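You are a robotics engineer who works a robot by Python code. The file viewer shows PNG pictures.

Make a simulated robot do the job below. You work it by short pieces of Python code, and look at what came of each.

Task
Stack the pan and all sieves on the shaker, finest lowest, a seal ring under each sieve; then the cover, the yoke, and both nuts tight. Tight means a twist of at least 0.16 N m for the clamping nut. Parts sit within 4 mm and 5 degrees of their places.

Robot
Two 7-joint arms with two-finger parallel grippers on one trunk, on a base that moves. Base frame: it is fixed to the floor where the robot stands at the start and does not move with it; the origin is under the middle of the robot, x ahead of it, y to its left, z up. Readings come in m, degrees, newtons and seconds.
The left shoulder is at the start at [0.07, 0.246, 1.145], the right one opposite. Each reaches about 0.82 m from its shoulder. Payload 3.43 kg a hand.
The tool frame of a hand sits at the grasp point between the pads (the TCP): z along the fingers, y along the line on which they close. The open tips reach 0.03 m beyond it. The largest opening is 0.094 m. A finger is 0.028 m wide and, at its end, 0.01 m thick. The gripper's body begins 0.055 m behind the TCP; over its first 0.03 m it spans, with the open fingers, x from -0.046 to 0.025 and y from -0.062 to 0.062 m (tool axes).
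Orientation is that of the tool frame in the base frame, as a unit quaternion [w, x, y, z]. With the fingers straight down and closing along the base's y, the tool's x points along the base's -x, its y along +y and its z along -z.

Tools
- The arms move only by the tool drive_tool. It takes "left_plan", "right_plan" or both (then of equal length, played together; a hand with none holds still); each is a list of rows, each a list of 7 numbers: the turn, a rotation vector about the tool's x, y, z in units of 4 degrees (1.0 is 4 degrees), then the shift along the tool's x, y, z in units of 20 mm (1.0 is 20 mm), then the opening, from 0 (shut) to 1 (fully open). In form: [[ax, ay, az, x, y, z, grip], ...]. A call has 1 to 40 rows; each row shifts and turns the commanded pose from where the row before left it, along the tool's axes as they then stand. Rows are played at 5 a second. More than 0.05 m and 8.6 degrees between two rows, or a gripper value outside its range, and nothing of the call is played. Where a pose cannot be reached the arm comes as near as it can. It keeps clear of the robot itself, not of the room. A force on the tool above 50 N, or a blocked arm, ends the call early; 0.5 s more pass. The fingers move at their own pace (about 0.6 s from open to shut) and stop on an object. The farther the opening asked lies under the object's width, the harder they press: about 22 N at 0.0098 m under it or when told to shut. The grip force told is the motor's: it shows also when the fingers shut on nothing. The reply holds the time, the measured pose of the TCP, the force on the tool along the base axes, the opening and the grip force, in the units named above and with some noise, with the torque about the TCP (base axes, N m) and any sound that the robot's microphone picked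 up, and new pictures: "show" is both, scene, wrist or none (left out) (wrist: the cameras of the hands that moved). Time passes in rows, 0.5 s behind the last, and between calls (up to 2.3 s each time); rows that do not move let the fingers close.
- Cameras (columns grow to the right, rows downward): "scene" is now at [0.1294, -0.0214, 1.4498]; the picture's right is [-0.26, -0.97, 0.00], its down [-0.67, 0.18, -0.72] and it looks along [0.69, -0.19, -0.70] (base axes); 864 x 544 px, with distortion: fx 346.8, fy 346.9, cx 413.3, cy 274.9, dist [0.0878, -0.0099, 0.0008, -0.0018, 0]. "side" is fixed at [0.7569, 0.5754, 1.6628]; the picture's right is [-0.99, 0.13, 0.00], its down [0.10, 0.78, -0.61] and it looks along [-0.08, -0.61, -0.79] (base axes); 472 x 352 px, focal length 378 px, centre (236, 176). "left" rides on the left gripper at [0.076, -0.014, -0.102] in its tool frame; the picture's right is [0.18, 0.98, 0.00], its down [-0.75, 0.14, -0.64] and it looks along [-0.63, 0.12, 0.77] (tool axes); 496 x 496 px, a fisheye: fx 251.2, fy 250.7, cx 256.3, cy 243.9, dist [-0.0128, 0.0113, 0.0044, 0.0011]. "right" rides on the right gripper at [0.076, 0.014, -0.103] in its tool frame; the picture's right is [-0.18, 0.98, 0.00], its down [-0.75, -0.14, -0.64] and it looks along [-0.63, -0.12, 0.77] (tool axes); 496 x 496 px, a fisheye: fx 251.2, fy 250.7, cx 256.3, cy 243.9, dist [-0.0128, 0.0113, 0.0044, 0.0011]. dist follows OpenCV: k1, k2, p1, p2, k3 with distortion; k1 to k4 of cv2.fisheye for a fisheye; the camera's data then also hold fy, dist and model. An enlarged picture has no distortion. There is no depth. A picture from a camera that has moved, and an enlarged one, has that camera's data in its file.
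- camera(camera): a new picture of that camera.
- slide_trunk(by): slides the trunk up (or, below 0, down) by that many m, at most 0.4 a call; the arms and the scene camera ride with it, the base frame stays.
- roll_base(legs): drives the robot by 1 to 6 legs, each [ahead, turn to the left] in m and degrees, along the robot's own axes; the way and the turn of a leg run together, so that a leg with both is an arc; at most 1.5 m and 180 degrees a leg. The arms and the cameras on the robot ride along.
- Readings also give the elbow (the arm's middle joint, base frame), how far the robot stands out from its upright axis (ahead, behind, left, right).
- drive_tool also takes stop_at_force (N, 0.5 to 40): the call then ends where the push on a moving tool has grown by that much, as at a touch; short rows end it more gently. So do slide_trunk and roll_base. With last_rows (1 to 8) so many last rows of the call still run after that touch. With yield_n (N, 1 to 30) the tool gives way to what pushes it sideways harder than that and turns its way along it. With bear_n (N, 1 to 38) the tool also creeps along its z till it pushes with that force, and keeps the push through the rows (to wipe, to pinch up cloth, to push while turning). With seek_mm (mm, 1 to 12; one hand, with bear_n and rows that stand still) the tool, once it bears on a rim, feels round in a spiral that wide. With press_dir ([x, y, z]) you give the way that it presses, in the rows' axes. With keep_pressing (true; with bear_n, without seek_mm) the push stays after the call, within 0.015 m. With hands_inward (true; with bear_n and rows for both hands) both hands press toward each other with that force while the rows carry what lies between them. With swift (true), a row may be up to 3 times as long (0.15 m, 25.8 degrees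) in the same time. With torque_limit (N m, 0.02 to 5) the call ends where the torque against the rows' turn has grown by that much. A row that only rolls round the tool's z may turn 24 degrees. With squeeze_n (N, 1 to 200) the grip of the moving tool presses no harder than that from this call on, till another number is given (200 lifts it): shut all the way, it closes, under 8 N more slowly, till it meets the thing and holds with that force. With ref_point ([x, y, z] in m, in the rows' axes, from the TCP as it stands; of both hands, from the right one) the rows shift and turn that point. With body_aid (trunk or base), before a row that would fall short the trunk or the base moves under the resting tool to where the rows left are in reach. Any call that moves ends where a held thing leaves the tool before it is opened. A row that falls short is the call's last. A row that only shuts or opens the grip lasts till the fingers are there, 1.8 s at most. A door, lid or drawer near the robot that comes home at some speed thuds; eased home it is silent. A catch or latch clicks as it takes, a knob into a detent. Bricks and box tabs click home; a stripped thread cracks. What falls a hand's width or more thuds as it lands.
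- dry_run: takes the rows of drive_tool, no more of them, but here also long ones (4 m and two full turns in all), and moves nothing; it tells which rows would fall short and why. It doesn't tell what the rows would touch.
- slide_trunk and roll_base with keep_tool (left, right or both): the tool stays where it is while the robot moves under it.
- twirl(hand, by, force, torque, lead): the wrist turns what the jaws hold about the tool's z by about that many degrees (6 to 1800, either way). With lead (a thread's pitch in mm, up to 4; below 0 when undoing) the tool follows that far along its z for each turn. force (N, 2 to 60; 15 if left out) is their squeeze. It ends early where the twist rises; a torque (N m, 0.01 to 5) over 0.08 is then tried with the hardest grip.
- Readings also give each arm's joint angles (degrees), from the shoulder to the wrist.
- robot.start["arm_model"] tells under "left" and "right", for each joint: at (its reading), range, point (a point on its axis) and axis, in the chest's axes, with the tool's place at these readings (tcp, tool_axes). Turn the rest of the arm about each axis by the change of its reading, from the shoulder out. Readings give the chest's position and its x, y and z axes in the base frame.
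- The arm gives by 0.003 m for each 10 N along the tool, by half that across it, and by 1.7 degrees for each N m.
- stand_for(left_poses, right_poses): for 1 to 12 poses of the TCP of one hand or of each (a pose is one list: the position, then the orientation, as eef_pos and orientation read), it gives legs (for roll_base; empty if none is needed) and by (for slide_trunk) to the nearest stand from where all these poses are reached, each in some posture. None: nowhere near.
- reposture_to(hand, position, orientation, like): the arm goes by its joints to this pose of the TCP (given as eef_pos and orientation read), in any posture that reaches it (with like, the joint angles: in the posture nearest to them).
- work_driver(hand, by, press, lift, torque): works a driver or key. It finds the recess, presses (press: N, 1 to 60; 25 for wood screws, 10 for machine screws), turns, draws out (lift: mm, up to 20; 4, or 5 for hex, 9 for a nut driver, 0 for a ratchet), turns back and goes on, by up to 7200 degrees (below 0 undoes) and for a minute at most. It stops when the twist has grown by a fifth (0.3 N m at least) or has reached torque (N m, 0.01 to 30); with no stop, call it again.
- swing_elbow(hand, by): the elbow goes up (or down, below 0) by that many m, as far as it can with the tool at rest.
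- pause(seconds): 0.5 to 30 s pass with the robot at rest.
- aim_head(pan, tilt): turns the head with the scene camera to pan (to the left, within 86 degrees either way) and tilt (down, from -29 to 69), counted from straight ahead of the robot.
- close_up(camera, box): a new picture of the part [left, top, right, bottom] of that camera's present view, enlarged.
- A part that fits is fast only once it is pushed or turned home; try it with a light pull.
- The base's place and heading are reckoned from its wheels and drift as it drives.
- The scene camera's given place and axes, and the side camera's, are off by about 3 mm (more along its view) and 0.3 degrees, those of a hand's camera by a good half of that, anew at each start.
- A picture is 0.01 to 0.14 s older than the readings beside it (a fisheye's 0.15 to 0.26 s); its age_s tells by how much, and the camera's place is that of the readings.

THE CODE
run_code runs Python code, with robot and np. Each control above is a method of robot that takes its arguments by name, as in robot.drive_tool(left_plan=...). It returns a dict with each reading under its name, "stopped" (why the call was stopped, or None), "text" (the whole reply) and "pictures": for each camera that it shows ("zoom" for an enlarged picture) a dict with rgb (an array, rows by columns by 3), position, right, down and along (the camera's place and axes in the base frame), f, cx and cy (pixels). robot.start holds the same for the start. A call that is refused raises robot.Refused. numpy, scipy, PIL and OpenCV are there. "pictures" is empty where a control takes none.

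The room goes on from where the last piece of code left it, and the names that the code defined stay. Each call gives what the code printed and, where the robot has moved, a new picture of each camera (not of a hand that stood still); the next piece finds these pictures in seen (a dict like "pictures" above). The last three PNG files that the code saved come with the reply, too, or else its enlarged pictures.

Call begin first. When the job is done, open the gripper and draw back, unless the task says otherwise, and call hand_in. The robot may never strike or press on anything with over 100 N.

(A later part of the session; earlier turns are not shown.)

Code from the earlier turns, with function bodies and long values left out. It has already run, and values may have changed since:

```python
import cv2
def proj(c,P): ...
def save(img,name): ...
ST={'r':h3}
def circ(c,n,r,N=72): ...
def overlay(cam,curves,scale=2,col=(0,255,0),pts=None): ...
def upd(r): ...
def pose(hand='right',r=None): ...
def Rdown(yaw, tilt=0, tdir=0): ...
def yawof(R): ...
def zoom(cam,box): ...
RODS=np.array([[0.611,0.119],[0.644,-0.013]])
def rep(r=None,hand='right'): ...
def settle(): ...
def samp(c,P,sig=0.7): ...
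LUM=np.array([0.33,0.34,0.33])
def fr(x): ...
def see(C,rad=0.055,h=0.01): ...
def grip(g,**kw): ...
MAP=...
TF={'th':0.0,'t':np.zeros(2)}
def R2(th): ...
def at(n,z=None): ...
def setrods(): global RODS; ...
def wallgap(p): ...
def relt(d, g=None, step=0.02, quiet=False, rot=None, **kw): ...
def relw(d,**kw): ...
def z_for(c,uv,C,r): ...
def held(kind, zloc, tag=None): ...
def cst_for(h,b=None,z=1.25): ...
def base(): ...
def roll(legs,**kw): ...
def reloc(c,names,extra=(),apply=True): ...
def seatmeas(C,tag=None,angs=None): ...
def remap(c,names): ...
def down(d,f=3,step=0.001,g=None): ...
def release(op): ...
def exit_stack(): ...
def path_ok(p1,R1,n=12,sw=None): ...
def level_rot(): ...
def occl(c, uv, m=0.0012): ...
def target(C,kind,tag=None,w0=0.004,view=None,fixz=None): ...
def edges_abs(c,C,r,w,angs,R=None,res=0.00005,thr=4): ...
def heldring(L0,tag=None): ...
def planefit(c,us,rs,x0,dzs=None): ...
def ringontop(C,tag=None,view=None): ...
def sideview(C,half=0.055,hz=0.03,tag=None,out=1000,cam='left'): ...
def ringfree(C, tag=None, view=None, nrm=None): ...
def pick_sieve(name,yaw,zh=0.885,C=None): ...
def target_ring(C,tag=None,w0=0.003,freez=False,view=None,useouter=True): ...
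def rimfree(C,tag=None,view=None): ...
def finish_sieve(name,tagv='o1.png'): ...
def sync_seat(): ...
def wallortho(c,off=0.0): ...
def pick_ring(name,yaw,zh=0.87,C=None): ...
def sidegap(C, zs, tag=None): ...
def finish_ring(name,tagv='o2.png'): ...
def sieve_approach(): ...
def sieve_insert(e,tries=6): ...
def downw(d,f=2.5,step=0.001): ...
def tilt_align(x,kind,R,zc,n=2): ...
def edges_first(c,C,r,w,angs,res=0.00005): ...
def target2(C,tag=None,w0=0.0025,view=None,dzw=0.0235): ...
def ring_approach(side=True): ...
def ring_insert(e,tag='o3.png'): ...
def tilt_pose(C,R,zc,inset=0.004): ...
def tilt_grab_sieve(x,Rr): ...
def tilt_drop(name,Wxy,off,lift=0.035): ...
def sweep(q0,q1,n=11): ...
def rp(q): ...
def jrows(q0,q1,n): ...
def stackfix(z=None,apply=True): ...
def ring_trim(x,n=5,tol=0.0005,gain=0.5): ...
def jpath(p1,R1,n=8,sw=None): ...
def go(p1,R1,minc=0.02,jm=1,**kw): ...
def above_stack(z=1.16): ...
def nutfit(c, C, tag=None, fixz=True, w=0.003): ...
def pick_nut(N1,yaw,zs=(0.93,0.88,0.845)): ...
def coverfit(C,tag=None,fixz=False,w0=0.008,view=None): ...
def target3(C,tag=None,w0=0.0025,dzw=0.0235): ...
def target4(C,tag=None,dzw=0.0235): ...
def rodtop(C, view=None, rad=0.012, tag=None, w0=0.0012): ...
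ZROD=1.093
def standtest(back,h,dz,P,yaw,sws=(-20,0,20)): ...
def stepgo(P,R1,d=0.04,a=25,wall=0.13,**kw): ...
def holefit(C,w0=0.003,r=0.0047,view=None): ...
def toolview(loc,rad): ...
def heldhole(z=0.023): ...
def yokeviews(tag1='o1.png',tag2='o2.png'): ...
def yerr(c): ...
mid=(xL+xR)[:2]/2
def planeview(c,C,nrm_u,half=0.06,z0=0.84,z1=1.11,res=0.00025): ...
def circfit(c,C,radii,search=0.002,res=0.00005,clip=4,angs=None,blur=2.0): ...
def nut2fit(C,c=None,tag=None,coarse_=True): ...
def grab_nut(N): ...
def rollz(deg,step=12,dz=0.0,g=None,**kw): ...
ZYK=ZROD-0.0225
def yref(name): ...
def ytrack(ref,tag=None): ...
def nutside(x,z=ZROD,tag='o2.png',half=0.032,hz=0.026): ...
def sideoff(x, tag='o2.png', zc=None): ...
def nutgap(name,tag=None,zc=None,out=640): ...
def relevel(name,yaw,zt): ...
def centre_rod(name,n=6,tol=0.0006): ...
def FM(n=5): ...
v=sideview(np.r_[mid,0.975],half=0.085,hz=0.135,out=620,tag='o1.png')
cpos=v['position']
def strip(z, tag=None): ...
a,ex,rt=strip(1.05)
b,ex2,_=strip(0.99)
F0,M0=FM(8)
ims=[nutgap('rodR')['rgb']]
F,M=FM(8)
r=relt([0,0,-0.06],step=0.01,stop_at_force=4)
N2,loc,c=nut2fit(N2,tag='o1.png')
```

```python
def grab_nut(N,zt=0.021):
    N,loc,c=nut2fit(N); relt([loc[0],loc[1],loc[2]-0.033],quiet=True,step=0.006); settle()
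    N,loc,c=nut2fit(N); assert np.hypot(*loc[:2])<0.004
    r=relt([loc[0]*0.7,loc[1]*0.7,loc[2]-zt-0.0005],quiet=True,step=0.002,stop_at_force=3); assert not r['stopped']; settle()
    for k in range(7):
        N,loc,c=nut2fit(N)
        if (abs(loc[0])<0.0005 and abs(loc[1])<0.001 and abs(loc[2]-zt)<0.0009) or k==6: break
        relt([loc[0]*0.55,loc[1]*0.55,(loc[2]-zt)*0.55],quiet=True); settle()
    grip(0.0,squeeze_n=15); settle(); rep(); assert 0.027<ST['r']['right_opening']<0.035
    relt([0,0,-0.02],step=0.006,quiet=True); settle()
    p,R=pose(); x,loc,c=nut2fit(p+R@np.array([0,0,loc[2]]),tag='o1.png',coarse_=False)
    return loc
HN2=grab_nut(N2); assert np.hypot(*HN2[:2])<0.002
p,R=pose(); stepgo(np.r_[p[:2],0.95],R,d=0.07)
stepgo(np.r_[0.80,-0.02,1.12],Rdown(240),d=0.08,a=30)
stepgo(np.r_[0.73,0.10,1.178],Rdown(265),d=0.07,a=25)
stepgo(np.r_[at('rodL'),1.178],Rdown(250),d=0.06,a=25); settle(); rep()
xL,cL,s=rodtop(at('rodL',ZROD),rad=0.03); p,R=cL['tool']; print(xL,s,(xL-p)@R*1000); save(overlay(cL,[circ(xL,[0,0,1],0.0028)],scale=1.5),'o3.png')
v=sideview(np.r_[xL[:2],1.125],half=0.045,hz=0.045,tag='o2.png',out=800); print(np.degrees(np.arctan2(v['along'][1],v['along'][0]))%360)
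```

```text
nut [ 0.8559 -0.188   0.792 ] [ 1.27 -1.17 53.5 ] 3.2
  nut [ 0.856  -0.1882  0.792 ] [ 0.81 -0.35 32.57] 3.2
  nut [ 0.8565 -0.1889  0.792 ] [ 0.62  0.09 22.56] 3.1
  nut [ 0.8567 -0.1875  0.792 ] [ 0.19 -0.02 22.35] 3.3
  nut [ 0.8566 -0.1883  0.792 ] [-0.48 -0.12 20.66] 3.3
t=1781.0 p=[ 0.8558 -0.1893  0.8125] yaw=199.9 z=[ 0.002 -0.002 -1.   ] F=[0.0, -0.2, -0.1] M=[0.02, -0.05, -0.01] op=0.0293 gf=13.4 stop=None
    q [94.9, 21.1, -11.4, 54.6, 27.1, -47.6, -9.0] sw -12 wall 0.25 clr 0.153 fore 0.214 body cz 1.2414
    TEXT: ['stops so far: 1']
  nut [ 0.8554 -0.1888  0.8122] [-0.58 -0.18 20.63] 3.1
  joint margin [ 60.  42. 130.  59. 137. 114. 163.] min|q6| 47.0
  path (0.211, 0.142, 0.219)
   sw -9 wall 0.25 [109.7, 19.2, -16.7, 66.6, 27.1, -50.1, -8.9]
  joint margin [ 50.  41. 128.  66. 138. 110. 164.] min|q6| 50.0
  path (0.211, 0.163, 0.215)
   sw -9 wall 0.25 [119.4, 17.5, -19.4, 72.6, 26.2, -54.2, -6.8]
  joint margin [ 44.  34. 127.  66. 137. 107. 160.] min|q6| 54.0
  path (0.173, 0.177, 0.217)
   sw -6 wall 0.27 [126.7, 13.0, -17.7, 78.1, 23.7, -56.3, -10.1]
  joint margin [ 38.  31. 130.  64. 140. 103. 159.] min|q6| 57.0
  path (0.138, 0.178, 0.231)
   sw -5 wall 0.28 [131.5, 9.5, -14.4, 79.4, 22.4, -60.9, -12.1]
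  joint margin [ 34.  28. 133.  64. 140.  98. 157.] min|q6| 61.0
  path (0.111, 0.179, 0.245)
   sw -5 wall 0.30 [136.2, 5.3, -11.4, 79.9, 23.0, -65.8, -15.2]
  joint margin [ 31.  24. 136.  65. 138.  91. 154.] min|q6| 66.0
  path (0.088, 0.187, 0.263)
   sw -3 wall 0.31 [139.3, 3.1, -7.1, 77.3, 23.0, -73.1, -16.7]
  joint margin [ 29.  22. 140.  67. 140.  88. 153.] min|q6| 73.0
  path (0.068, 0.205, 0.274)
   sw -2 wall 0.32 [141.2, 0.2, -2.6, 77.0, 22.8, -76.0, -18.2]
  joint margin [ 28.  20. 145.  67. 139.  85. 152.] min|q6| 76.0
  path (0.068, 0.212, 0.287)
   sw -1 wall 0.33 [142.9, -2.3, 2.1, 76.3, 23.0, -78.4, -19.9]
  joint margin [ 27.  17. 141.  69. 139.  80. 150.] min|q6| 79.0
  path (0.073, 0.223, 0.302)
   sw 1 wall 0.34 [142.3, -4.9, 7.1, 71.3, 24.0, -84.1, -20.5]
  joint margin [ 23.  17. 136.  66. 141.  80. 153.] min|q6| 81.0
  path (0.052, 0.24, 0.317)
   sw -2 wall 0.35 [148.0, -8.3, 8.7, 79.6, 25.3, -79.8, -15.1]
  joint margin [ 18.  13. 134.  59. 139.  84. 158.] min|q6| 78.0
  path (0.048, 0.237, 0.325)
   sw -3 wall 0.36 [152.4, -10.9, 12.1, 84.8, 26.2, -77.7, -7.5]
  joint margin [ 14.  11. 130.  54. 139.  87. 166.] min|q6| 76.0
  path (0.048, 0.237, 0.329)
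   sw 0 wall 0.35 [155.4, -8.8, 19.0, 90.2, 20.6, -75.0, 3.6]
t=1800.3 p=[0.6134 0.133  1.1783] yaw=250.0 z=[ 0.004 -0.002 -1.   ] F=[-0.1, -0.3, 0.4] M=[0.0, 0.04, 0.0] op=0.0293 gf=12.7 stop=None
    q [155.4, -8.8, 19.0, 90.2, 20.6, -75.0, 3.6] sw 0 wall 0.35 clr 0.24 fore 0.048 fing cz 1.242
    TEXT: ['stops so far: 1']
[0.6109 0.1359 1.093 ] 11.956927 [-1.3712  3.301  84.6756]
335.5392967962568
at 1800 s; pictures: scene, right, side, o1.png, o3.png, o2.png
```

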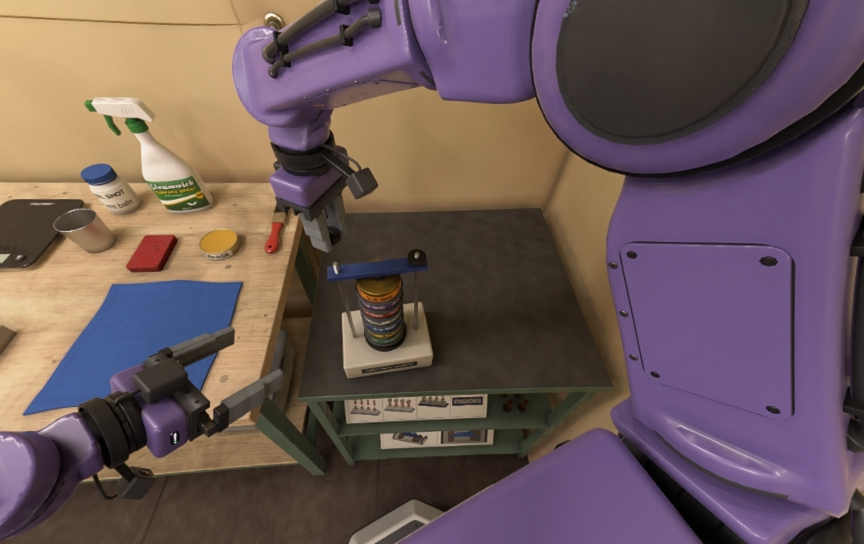

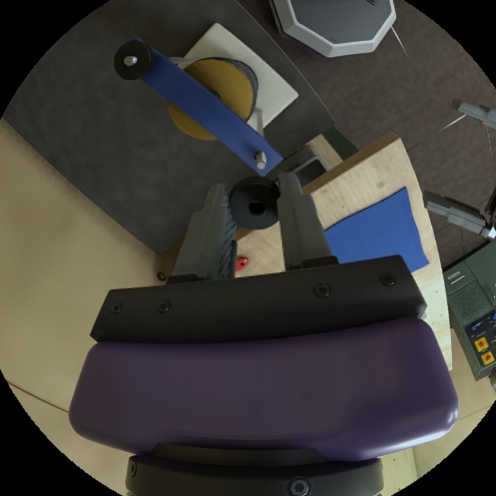

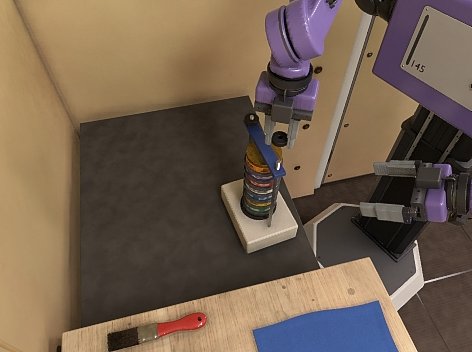

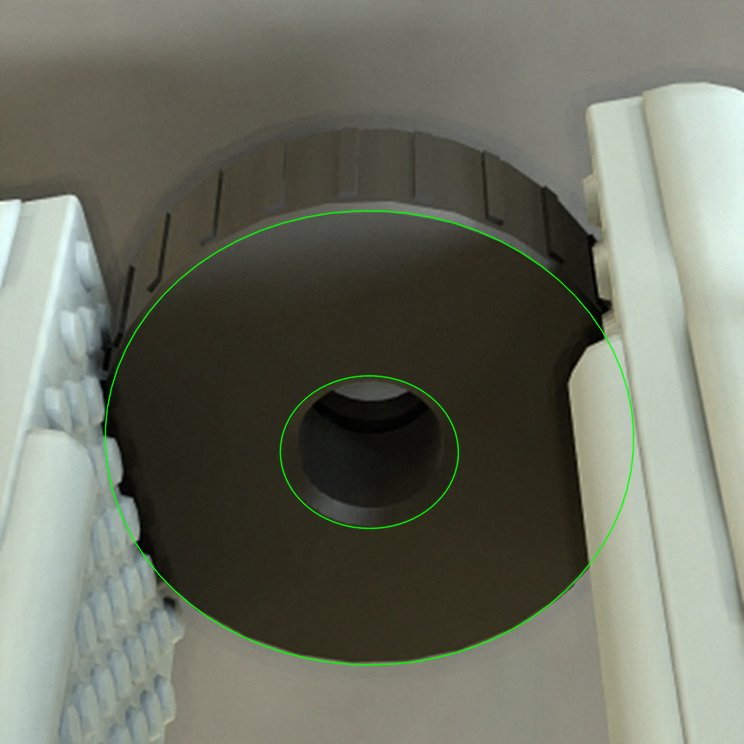

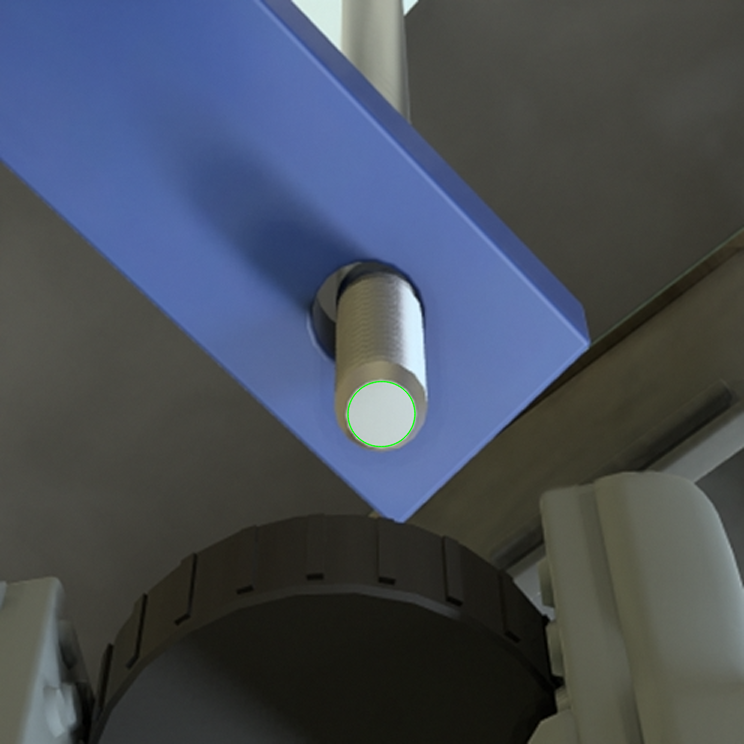

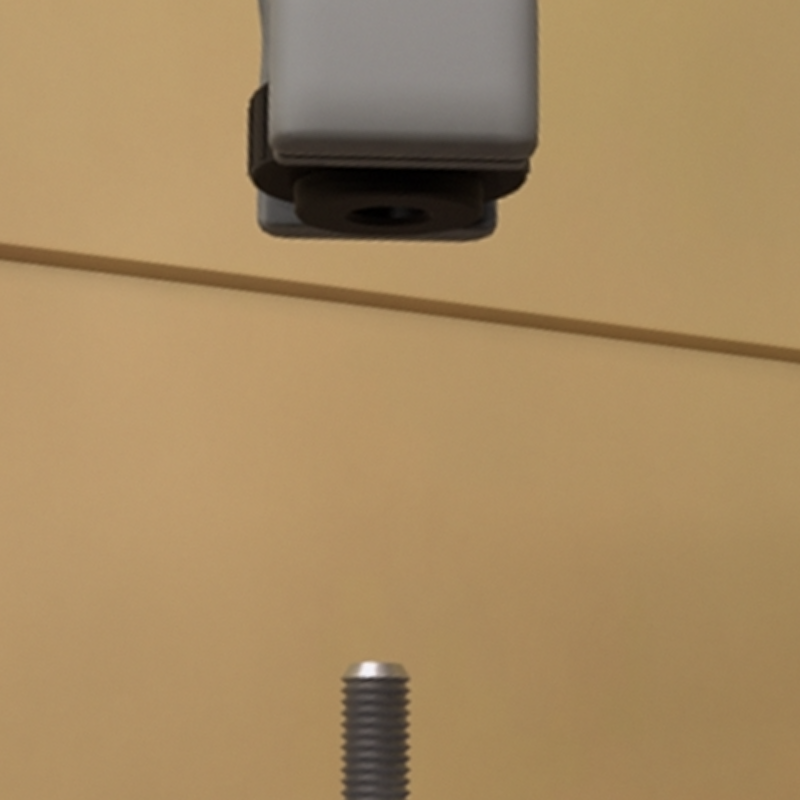

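```python
HN=np.array([-0.0005,-0.0001,0.0322])
uu=(at('rodR')-at('rodL')); uu/=np.linalg.norm(uu); nn=np.array([uu[1],-uu[0]]); print(uu,nn)
def yedge(c,x0):
    s=np.arange(0.006,0.022,0.00005); out=[]
    for t in np.linspace(0.008,0.020,13):
        P=np.c_[x0[0]+uu[0]*t+nn[0]*s,x0[1]+uu[1]*t+nn[1]*s,np.full(len(s),ZYK-0.0098)]
        v,ok,uv=samp(c,P); b=np.convolve((v[:,2]-v[:,0])/(v.sum(1)+30),np.ones(7)/7,'same'); g=b[:-8]-b[8:]; g[:10]=0; g[-10:]=0; out.append(s[g.argmax()+4])
    return np.median(out),np.std(out)
E0,sd_=yedge(cL,xL); print(E0,sd_)
def trackL():
    c=see(np.r_[xL[:2],ZYK],0.03,0.01); E,sd_=yedge(c,xL); p,R=c['tool']; e=R.T@(xL-p)-HN
    en=(R@np.r_[e[:2],0])[:2]@nn+(E-E0); print('  pose-based err',(e*1000).round(2),'normal err %.2f sd %.2f'%(en*1000,sd_*1000)); return e,en
def sideoff2(x,tag='o2.png'):
    v=sideview(np.r_[x[:2],ZROD],half=0.032,hz=0.026,out=640); g=v['rgb'].astype(float)@LUM
    def span(row):
        d=np.where(g[row-1:row+2].mean(0)<70)[0]; d=d[(d>150)&(d<470)]; return ((d.min()+d.max())/2,d.max()-d.min()) if len(d) else (0,0)
    rows=[(r_,)+span(r_) for r_ in range(60,300,2)]
    col=[(r_,a) for r_,a,w in rows if 200<w<228]
    def span2(row):
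        d=np.where(g[row-1:row+2].mean(0)<110)[0]; d=d[(d>200)&(d<420)]; return (d.min()+d.max())/2
    rod=np.median([span2(r_) for r_ in range(300,400,3)])
    o=(np.median([a for r_,a in col])-rod)*0.1; print('  side offset mm %.2f'%o,len(col),'collar bottom row',col[-1][0])
    if tag: save(v,tag)
    return o*1e-3,v
e,en=trackL()
r=relt([e[0],e[1],e[2]-0.020],step=0.008,stop_at_force=3,quiet=True); assert not r['stopped']; settle()
e,en=trackL()
r=relt([e[0]*0.8,e[1]*0.8,e[2]-0.009],step=0.004,quiet=True); settle()
e,en=trackL()
r=relt([e[0]*0.7,e[1]*0.7,e[2]-0.005],step=0.002,quiet=True); settle()
e,en=trackL(); o,v=sideoff2(xL)
```

```text
[ 0.2646 -0.9644] [-0.9644 -0.2646]
0.011699999999999966 3.997040325158924e-05
  pose-based err [-0.87  3.4  52.48] normal err 2.27 sd 0.04
  pose-based err [ 0.39 -0.9  18.43] normal err -0.31 sd 0.02
  pose-based err [-0.68 -0.37  8.64] normal err 0.36 sd 0.04
  pose-based err [0.72 0.6  4.62] normal err 0.80 sd 0.04
  side offset mm 0.15 4 collar bottom row 188
at 1806 s; pictures: scene, right, side, o2.png
```

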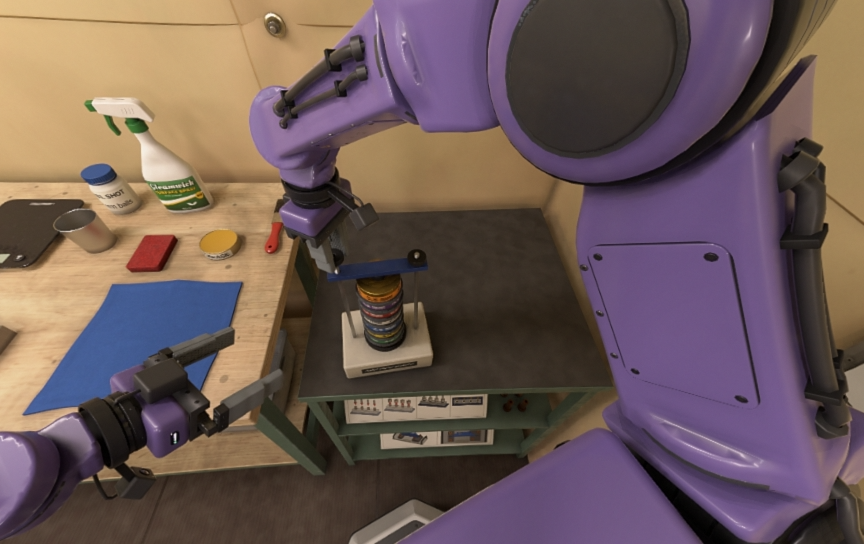

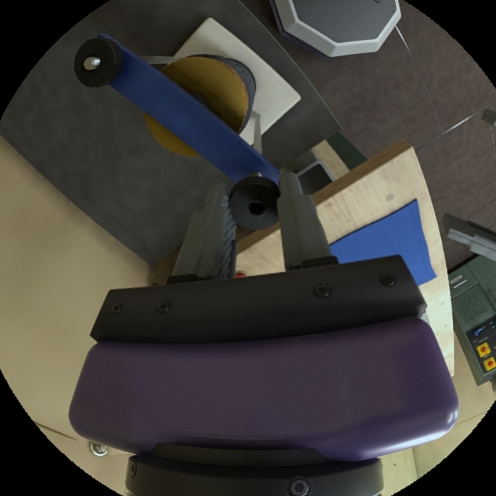

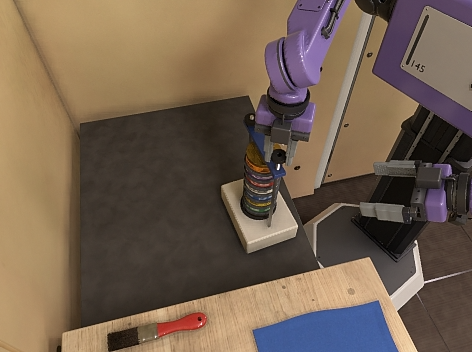

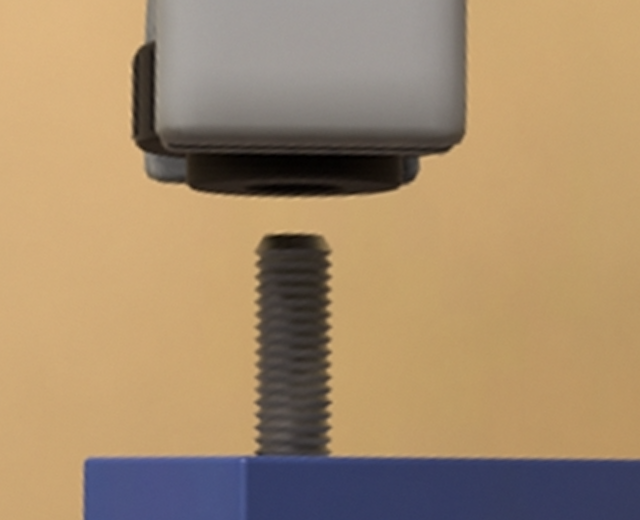

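```python
for k in range(4):
    d=np.linalg.solve(np.array([v['right'][:2],nn]),np.array([-o,en])); print('d',d*1000)
    if np.hypot(*d)<0.0006 or k==3: break
    relw(np.r_[d*0.55,0],quiet=True); settle(); e,en=trackL(); o,v=sideoff2(xL)
assert np.hypot(*d)<0.0012
p0=pose()[0]
r=down(0.024,f=3.5,step=0.0006); r=upd(robot.pause(seconds=1.5)); rep(); print((pose()[0]-p0)*1000)
v=sideview(np.r_[xL[:2],ZROD-0.008],half=0.032,hz=0.026,out=800,tag='o2.png')
```

```text
d [-1.0042  0.6216]
  pose-based err [0.11 0.57 5.  ] normal err 0.63 sd 0.05
  side offset mm 0.03 4 collar bottom row 194
d [-0.7564  0.3715]
  pose-based err [ 1.02 -0.07  5.22] normal err 0.88 sd 0.04
  side offset mm -0.25 3 collar bottom row 190
d [-0.9602  0.1621]
  pose-based err [ 0.47 -1.15  6.23] normal err -0.26 sd 0.04
  side offset mm 0.05 3 collar bottom row 190
d [ 0.2955 -0.0794]
t=1812.5 p=[0.6094 0.1356 1.1243] yaw=250.0 z=[ 0.004 -0.002 -1.   ] F=[0.5, -0.4, 0.1] M=[-0.02, -0.03, -0.04] op=0.0293 gf=12.9 stop=stopped in row 13 (right hand): the force on the tool changed by as much as was asked; the commanded pose now lies on the row's line, as far along as the tool got
    q [151.4, -10.7, 18.7, 93.4, 17.8, -65.7, 1.0] sw 1 wall 0.36 clr 0.194 fore -0.004 fing cz 1.242
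    TEXT: ['stops so far: 1', "stopped in row 13 (right hand): the force on the tool changed by as much as was asked; the commanded pose now lies on the row's line, as far along as the tool got"]
t=1814.0 p=[0.6092 0.1351 1.1245] yaw=250.1 z=[ 0.007  0.    -1.   ] F=[1.4, 1.2, 0.8] M=[0.04, -0.09, -0.01] op=0.0293 gf=13.6 stop=None
    q [151.6, -10.6, 18.7, 93.8, 17.7, -65.5, 0.8] sw -0 wall 0.36 clr 0.194 fore -0.004 fing cz 1.242
    TEXT: ['stops so far: 1']
[ 0.1 -0.9 -6.9]
at 1814 s; pictures: scene, right, side, o2.png
```

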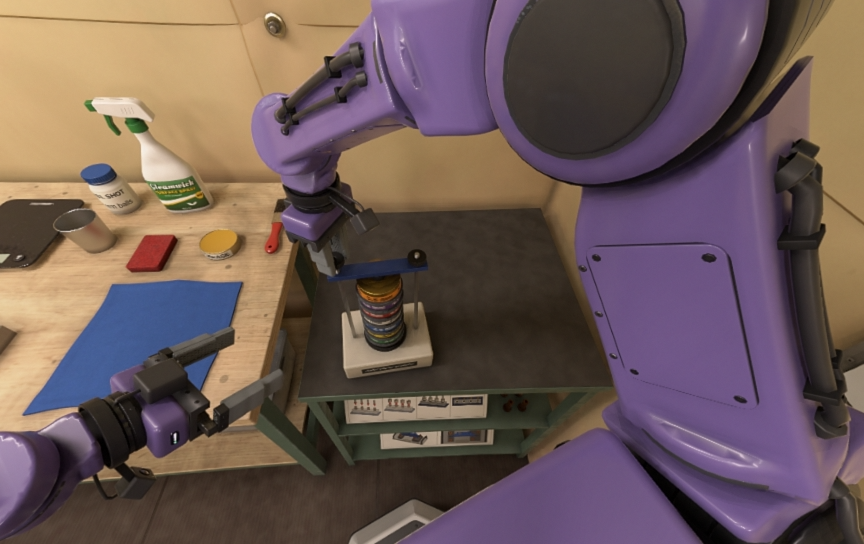

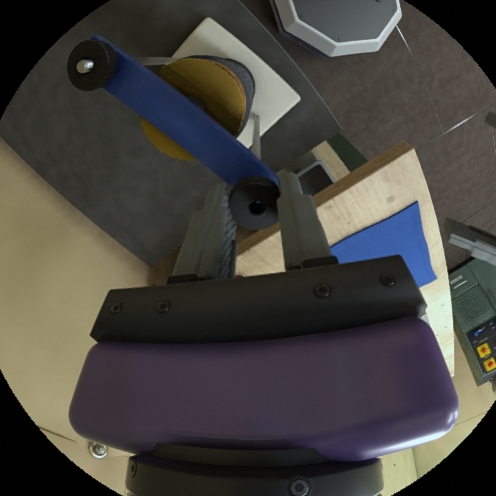

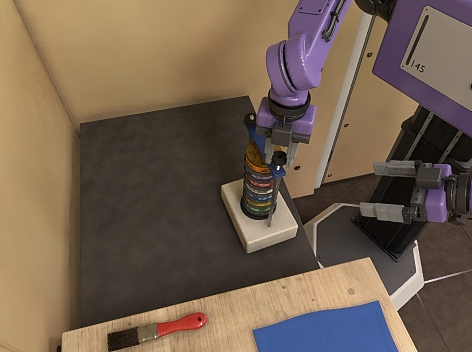

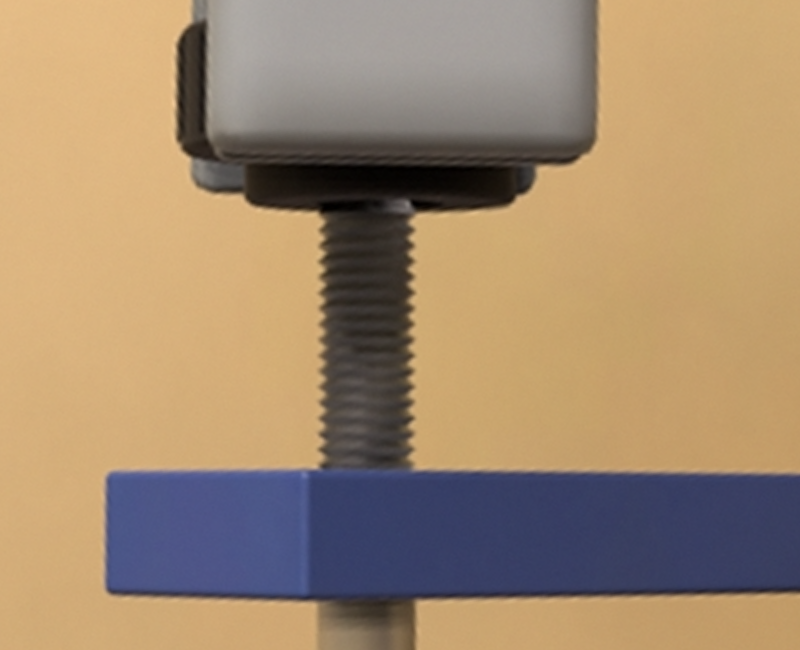

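```python
relw([0.0007,0.0008,0.0],quiet=True); settle(); rep()
for k in range(4):
    r=down(0.018,f=3.5,step=0.0006); r=upd(robot.pause(seconds=1.5)); rep(); p,R=pose(); F=np.array(r['right_contact_force'])
    if p[2]<1.1125: break
    if np.hypot(*F[:2])>0.9: relw(np.r_[F[:2]/np.hypot(*F[:2])*0.0007,0.0002],quiet=True)
    else: break
v=sideview(np.r_[xL[:2],ZROD-0.008],half=0.032,hz=0.026,out=800,tag='o2.png')
```

```text
t=1815.2 p=[0.6093 0.136  1.1245] yaw=250.0 z=[ 0.004 -0.002 -1.   ] F=[1.0, 0.2, 1.0] M=[0.02, -0.05, -0.01] op=0.0293 gf=13.0 stop=None
    q [151.3, -10.8, 18.7, 93.3, 17.8, -65.8, 1.1] sw -0 wall 0.36 clr 0.193 fore -0.004 fing cz 1.242
    TEXT: ['stops so far: 1']
t=1821.2 p=[0.6094 0.1355 1.1104] yaw=250.0 z=[ 0.006 -0.001 -1.   ] F=[1.2, -1.0, 1.8] M=[0.03, -0.05, 0.05] op=0.0293 gf=13.5 stop=stopped in row 27 (right hand): the force on the tool changed by as much as was asked; the commanded pose now lies on the row's line, as far along as the tool got
    q [150.0, -11.1, 18.4, 93.9, 16.9, -63.4, 0.2] sw -1 wall 0.37 clr 0.181 fore -0.004 fing cz 1.242
    TEXT: ['stops so far: 1', "stopped in row 27 (right hand): the force on the tool changed by as much as was asked; the commanded pose now lies on the row's line, as far along as the tool got"]
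t=1822.7 p=[0.6093 0.1356 1.1104] yaw=250.0 z=[ 0.006 -0.001 -1.   ] F=[2.8, -1.6, -0.1] M=[0.02, -0.04, 0.02] op=0.0293 gf=13.0 stop=None
    q [150.0, -11.2, 18.4, 93.7, 17.0, -63.5, 0.3] sw -1 wall 0.37 clr 0.182 fore -0.004 fing cz 1.242
    TEXT: ['stops so far: 1']
at 1823 s; pictures: scene, right, side, o2.png
```

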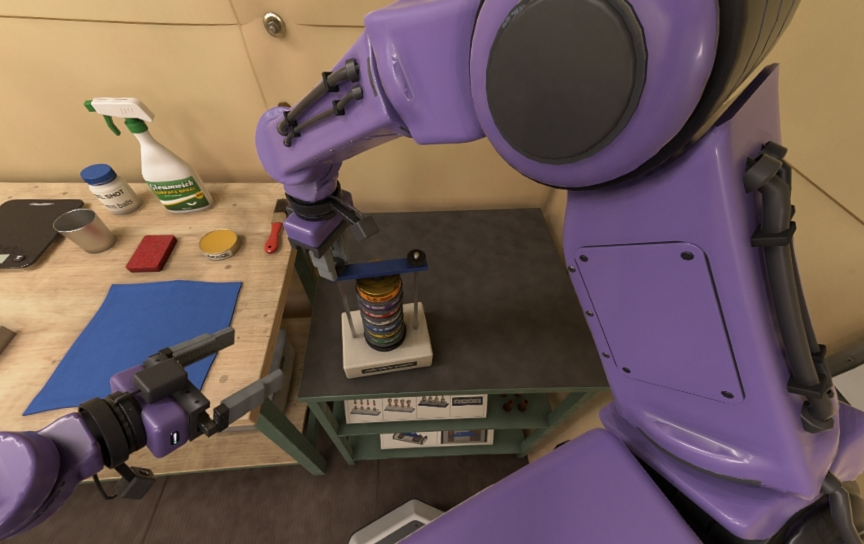

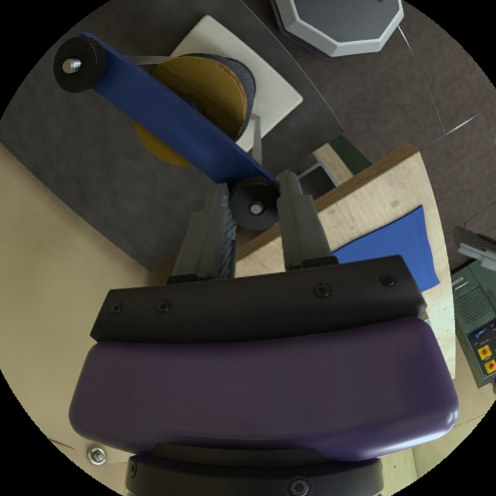

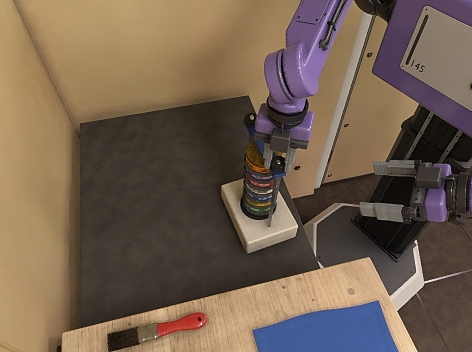

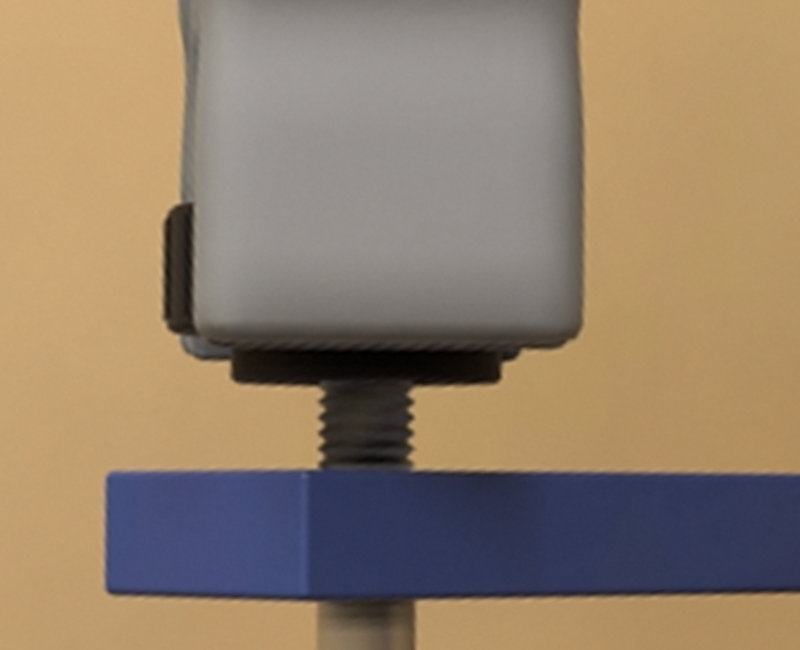

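```python
release(0.042)
MAP['rodL']=tuple(R2(-TF['th'])@(np.array([0.6106,0.1355])-TF['t'])); setrods()
xx,e,c=relevel('rodL',320,1.1125); assert np.hypot(*e[:2])<0.001
va=nutgap('rodL')
r=upd(robot.twirl(hand='right',by=720,force=15,torque=0.08,lead=1.25)); rep(r)
vb=nutgap('rodL'); save(np.hstack([va['rgb'],vb['rgb']]),'o2.png')
```

```text
t=1824.0 p=[0.6091 0.1356 1.1094] yaw=250.0 z=[ 0.006 -0.001 -1.   ] F=[1.2, 0.4, 0.5] M=[-0.03, 0.01, -0.02] op=0.0424 gf=0.1 stop=None
    q [149.9, -11.2, 18.4, 93.7, 17.0, -63.5, 0.3] sw -0 wall 0.37 clr 0.181 fore -0.004 fing cz 1.242
    TEXT: ['stops so far: 1']
t=1827.3 p=[0.6116 0.1364 1.1127] yaw=319.9 z=[-0.008 -0.004 -1.   ] F=[0.4, -0.4, 0.1] M=[0.0, 0.02, -0.02] op=0.0424 gf=0.1 stop=None
    q [143.0, 3.2, 30.7, 92.7, -4.9, -68.5, -52.6] sw 21 wall 0.32 clr 0.18 fore -0.004 fing cz 1.242
    TEXT: ['stops so far: 1']
  rod in tool [ 0.06  1.04 20.05] 12.0
  rod in tool [-0.01  1.03 20.1 ] 11.9
  rod in tool [ 0.27 -0.5  20.84] 12.0
t=1877.3 p=[0.6118 0.1357 1.1104] yaw=319.8 z=[-0.007 -0.006 -1.   ] F=[0.8, -0.6, 0.4] M=[-0.03, -0.01, 0.0] op=0.0482 gf=0.1 stop=None
    q [140.0, 7.7, 35.4, 93.0, -12.0, -70.8, -46.6] sw 28 wall 0.30 clr 0.177 fore -0.004 fing cz 1.2416
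    TEXT: ['stops so far: 1', 'fingers rolled: 720.0', 'strokes: 5']
at 1877 s; pictures: scene, right, side, o2.png
```

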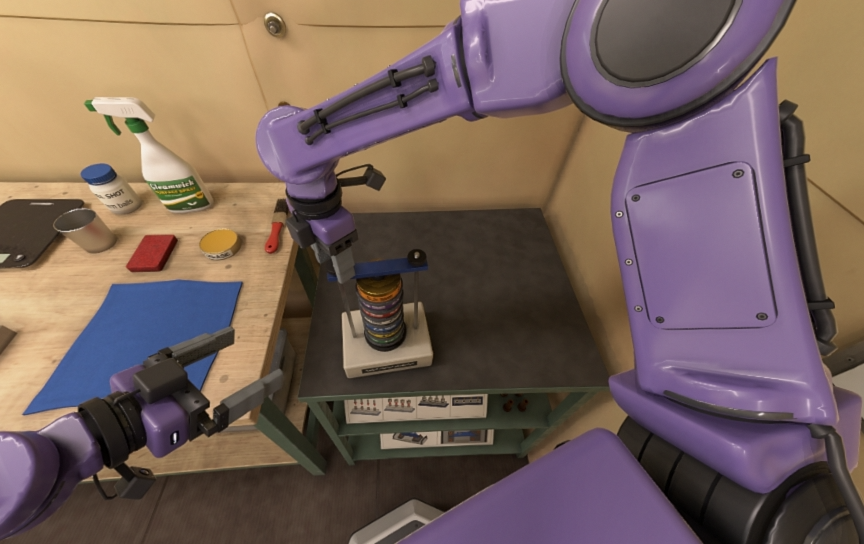

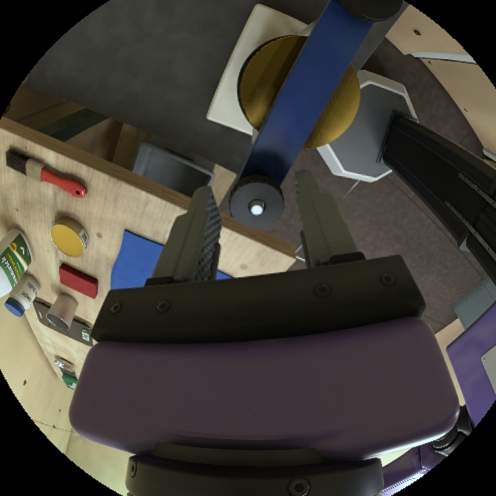

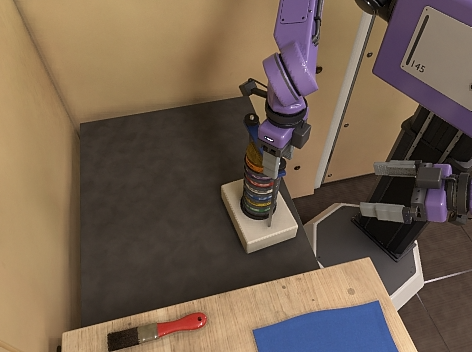

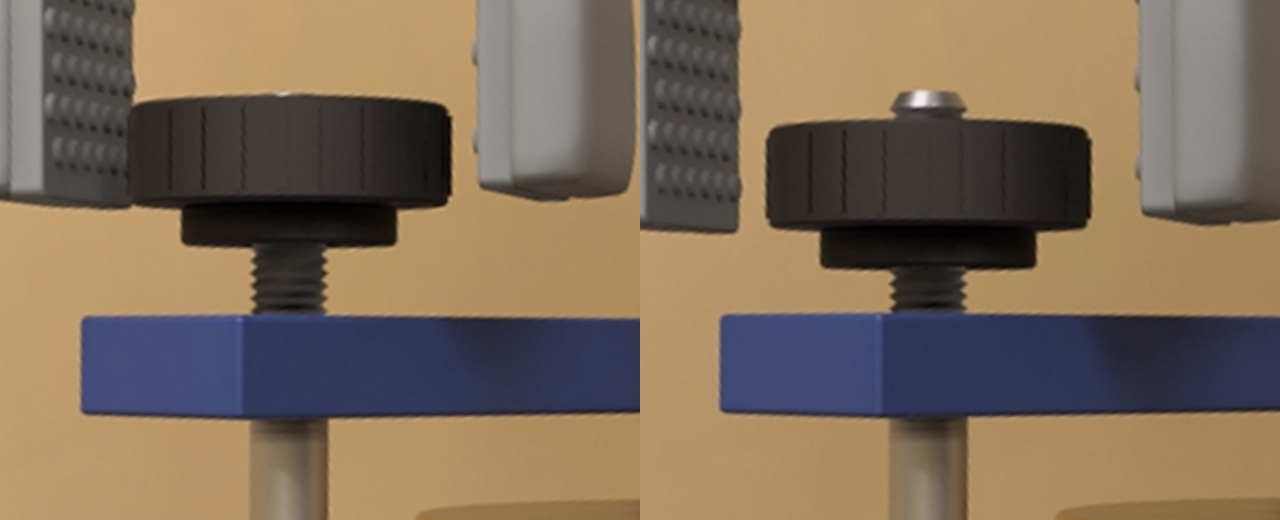

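```python
xx,e,c=centre_rod('rodL'); assert np.hypot(*e[:2])<0.0012
r=upd(robot.twirl(hand='right',by=900,force=15,torque=0.08,lead=1.25)); rep(r)
nutgap('rodL','o2.png',out=900);
```

```text
rod in tool [ 0.2   0.43 17.49] 12.0
t=1934.2 p=[0.6102 0.1353 1.1062] yaw=24.0 z=[-0.006 -0.018 -1.   ] F=[0.0, -1.2, 0.6] M=[-0.06, -0.03, 0.01] op=0.0482 gf=0.1 stop=the twist at the wrist rose to the torque asked for
    q [129.3, 17.8, 49.7, 92.6, -27.0, -81.4, -96.3] sw 46 wall 0.27 clr 0.167 fore -0.004 fing cz 1.242
    TEXT: ['stops so far: 1', 'fingers rolled: 692.0', 'strokes: 7', 'stopped: the twist at the wrist rose to the torque asked for']
at 1934 s; pictures: scene, right, side, o2.png
```

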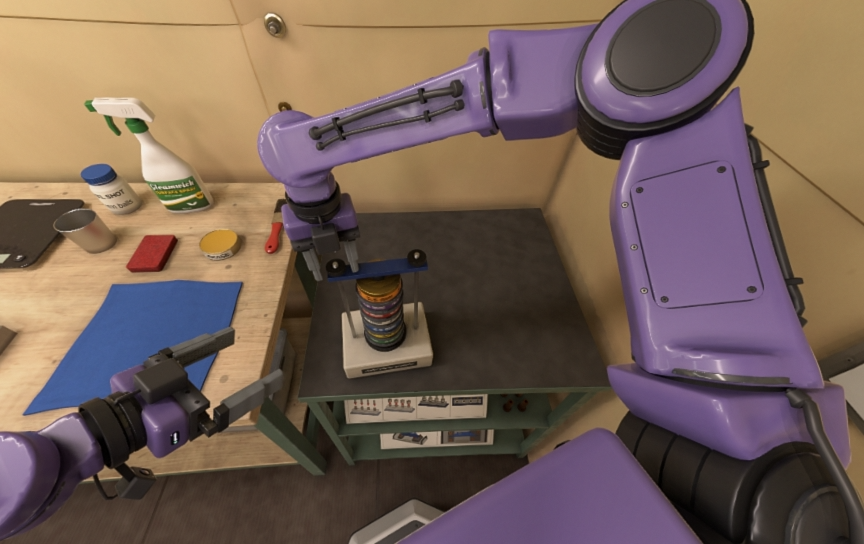

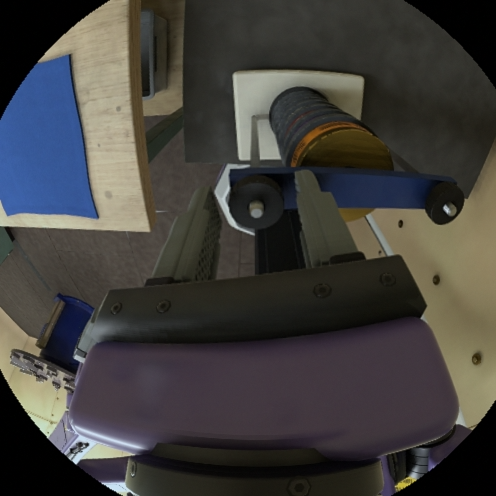

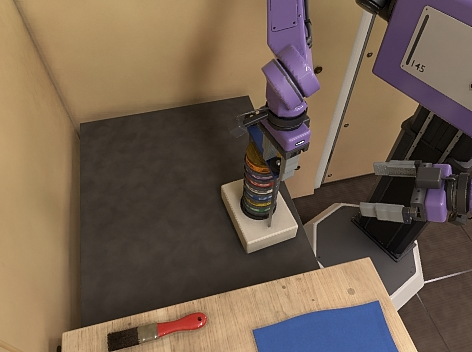

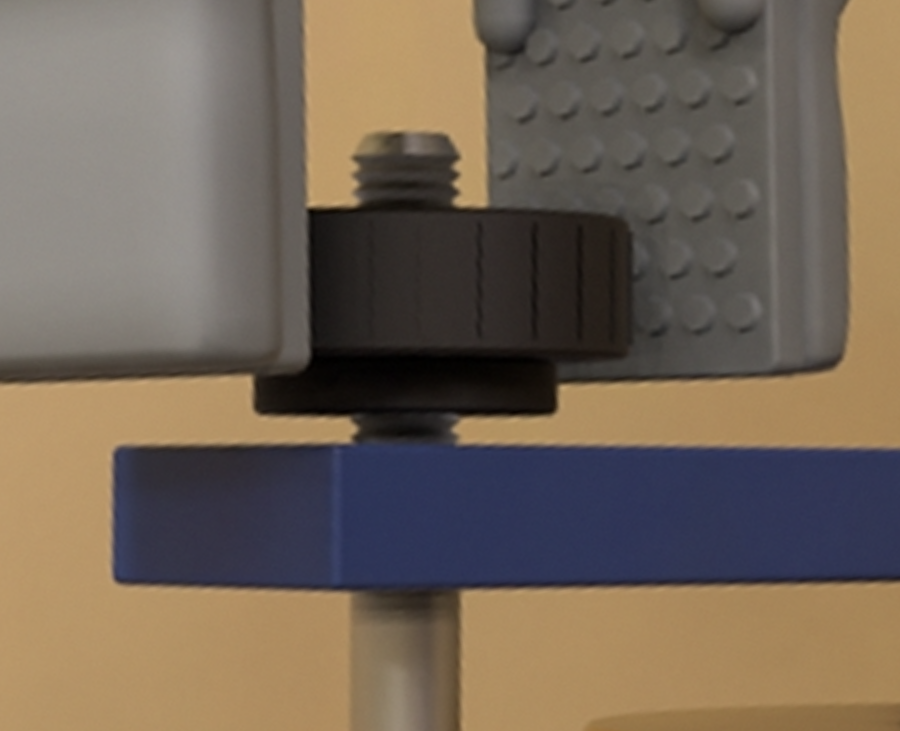

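```python
import inspect
xx,e,c=relevel('rodL',325,1.1075)
print(xx,e,c)
F0,M0=FM(8)
print(F0,M0)
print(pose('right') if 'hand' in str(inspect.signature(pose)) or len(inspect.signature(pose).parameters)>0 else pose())
```

```text
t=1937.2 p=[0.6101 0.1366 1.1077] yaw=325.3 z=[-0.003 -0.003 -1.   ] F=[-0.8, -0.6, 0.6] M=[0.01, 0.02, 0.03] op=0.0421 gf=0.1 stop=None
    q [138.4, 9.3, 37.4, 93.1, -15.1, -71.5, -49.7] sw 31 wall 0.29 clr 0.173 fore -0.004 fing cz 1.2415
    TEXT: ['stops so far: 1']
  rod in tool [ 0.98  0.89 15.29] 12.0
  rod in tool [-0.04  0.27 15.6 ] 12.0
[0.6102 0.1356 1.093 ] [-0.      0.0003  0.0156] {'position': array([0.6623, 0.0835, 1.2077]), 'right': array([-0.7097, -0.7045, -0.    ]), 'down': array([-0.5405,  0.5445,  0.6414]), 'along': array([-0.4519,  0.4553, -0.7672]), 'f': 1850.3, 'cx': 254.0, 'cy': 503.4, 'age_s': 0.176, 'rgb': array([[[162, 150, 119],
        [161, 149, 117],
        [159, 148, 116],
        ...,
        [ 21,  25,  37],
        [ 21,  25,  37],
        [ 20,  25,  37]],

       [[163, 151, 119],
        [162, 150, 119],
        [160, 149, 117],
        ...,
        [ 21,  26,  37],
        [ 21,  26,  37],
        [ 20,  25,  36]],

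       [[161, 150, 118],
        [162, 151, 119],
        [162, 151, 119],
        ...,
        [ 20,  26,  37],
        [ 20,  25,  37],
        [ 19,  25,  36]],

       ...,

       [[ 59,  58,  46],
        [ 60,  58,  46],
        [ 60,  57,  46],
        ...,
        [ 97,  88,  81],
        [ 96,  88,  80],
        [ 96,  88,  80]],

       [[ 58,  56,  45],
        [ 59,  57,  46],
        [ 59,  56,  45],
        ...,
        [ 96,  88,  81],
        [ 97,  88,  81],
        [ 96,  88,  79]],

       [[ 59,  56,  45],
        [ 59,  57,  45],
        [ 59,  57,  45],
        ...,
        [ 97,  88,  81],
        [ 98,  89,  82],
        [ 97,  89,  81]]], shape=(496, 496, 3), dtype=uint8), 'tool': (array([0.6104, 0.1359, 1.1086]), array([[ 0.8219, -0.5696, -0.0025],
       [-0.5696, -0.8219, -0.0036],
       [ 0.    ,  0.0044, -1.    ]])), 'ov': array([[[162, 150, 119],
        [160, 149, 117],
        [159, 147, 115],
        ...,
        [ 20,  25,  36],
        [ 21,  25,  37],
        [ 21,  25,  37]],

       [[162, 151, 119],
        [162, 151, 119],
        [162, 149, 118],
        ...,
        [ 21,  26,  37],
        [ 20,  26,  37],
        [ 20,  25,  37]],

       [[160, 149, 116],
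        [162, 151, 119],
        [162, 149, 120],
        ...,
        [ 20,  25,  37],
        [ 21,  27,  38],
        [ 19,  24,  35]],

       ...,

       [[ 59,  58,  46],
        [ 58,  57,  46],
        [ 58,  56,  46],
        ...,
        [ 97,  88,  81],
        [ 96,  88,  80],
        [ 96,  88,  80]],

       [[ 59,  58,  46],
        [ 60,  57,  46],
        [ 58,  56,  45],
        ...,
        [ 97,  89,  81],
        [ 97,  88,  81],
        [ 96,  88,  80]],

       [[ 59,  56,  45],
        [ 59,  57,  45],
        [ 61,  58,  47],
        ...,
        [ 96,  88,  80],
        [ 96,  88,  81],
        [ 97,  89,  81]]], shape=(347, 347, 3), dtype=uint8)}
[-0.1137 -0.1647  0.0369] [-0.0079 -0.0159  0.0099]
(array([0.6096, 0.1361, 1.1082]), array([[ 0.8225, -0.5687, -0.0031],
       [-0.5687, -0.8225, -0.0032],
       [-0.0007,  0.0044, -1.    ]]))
at 1942 s; pictures: scene, right, side, 2193_zoom.png, 2196_zoom.png
```

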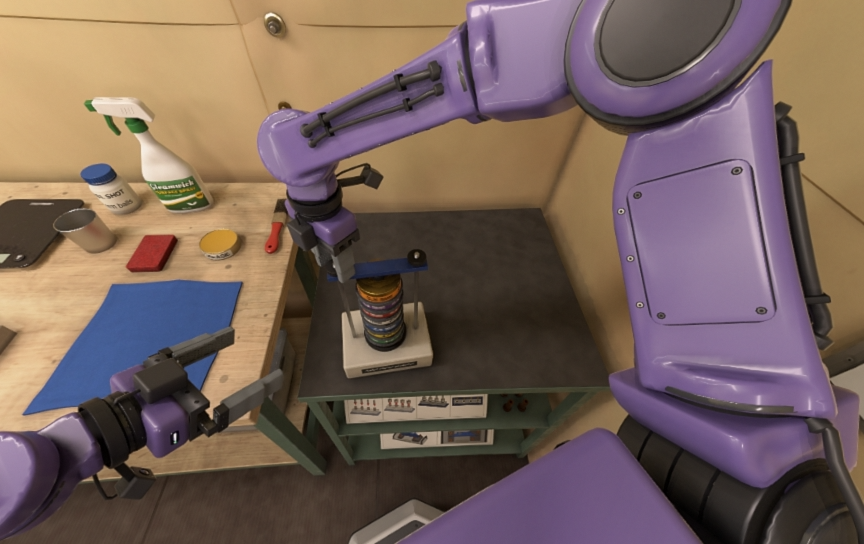

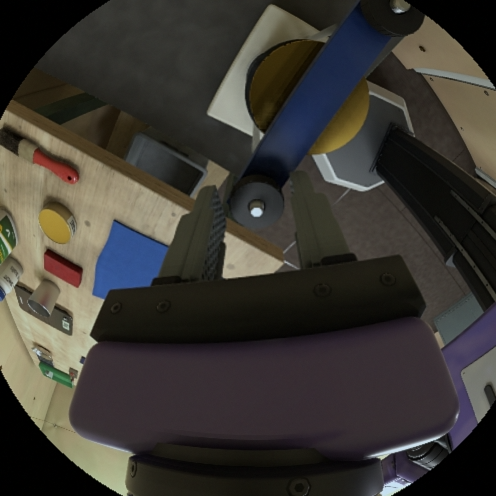

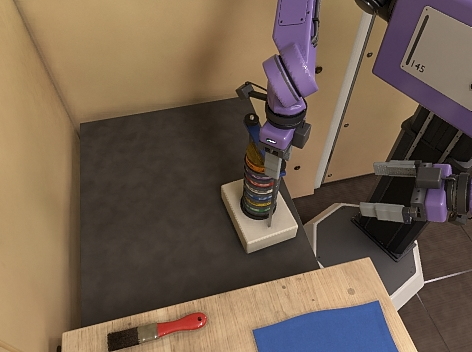

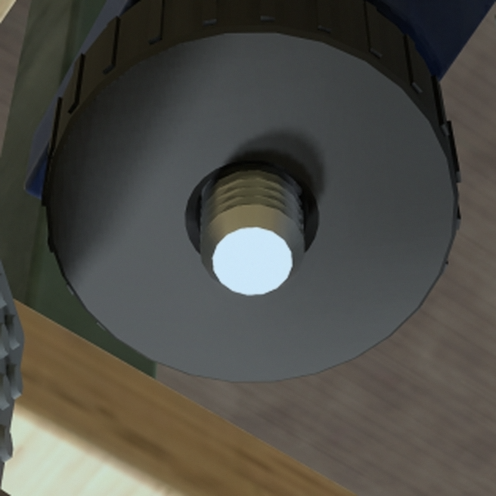

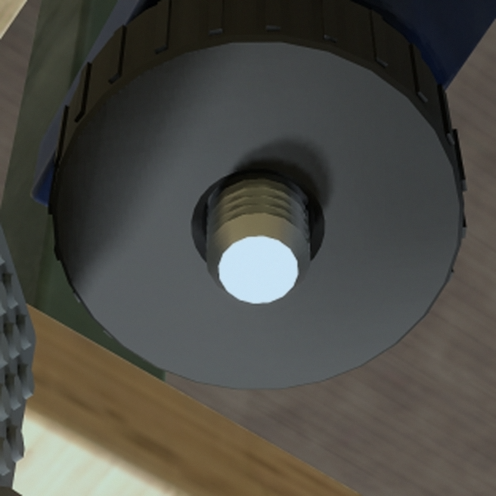

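```python
r=grip(0.0,squeeze_n=24); settle()
F,M=FM(6); print('after grip',F,M)
log=[]
for i in range(20):
    rollz(1.5,step=1.5)
    F,M=FM(4)
    p,R=pose()
    print(i,np.round(F,2),np.round(M,3),round(yawof(R),1))
    if -M[2]>0.245 or np.linalg.norm(F)>15: break
F,M=FM(8); print('final',F,M)
```

```text
after grip [ 0.201   0.673  -0.3472] [ 0.0103 -0.0235  0.0465]
0 [-1.03 -1.66 -0.46] [ 0.029 -0.037 -0.038] -36.3
1 [-0.98 -2.91 -0.88] [ 0.043 -0.014  0.012] -37.8
2 [-0.14 -0.05 -0.42] [-0.001  0.007  0.048] -39.4
3 [ 0.08  0.06 -0.45] [-0.006  0.009 -0.08 ] -40.9
4 [-0.47  1.34  0.21] [-0.019 -0.006 -0.06 ] -42.3
5 [-1.93 -0.75 -0.15] [-0.017 -0.025 -0.08 ] -43.7
6 [-0.55  1.36  3.23] [-0.08  -0.055 -0.113] -44.9
7 [-0.12  0.71  0.12] [ 0.026 -0.017 -0.13 ] -46.5
8 [ 1.84 -1.13 -0.17] [ 0.077  0.049 -0.142] -47.8
9 [ 1.49 -1.09 -0.  ] [ 0.131  0.073 -0.193] -49.4
10 [-0.52  1.6   0.06] [ 0.    -0.024 -0.2  ] -51.1
11 [ 0.48  1.01 -0.5 ] [ 0.002 -0.019 -0.22 ] -52.2
12 [0.24 1.5  0.28] [-0.004  0.001 -0.227] -54.0
13 [ 1.98 -3.52 -0.26] [ 0.01   0.026 -0.232] -55.8
14 [ 1.7  -1.   -0.53] [ 0.026  0.019 -0.273] -56.8
final [ 1.483  -1.2862  0.2318] [ 0.0276  0.0219 -0.2125]
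at 1992 s; pictures: scene, right, side
```

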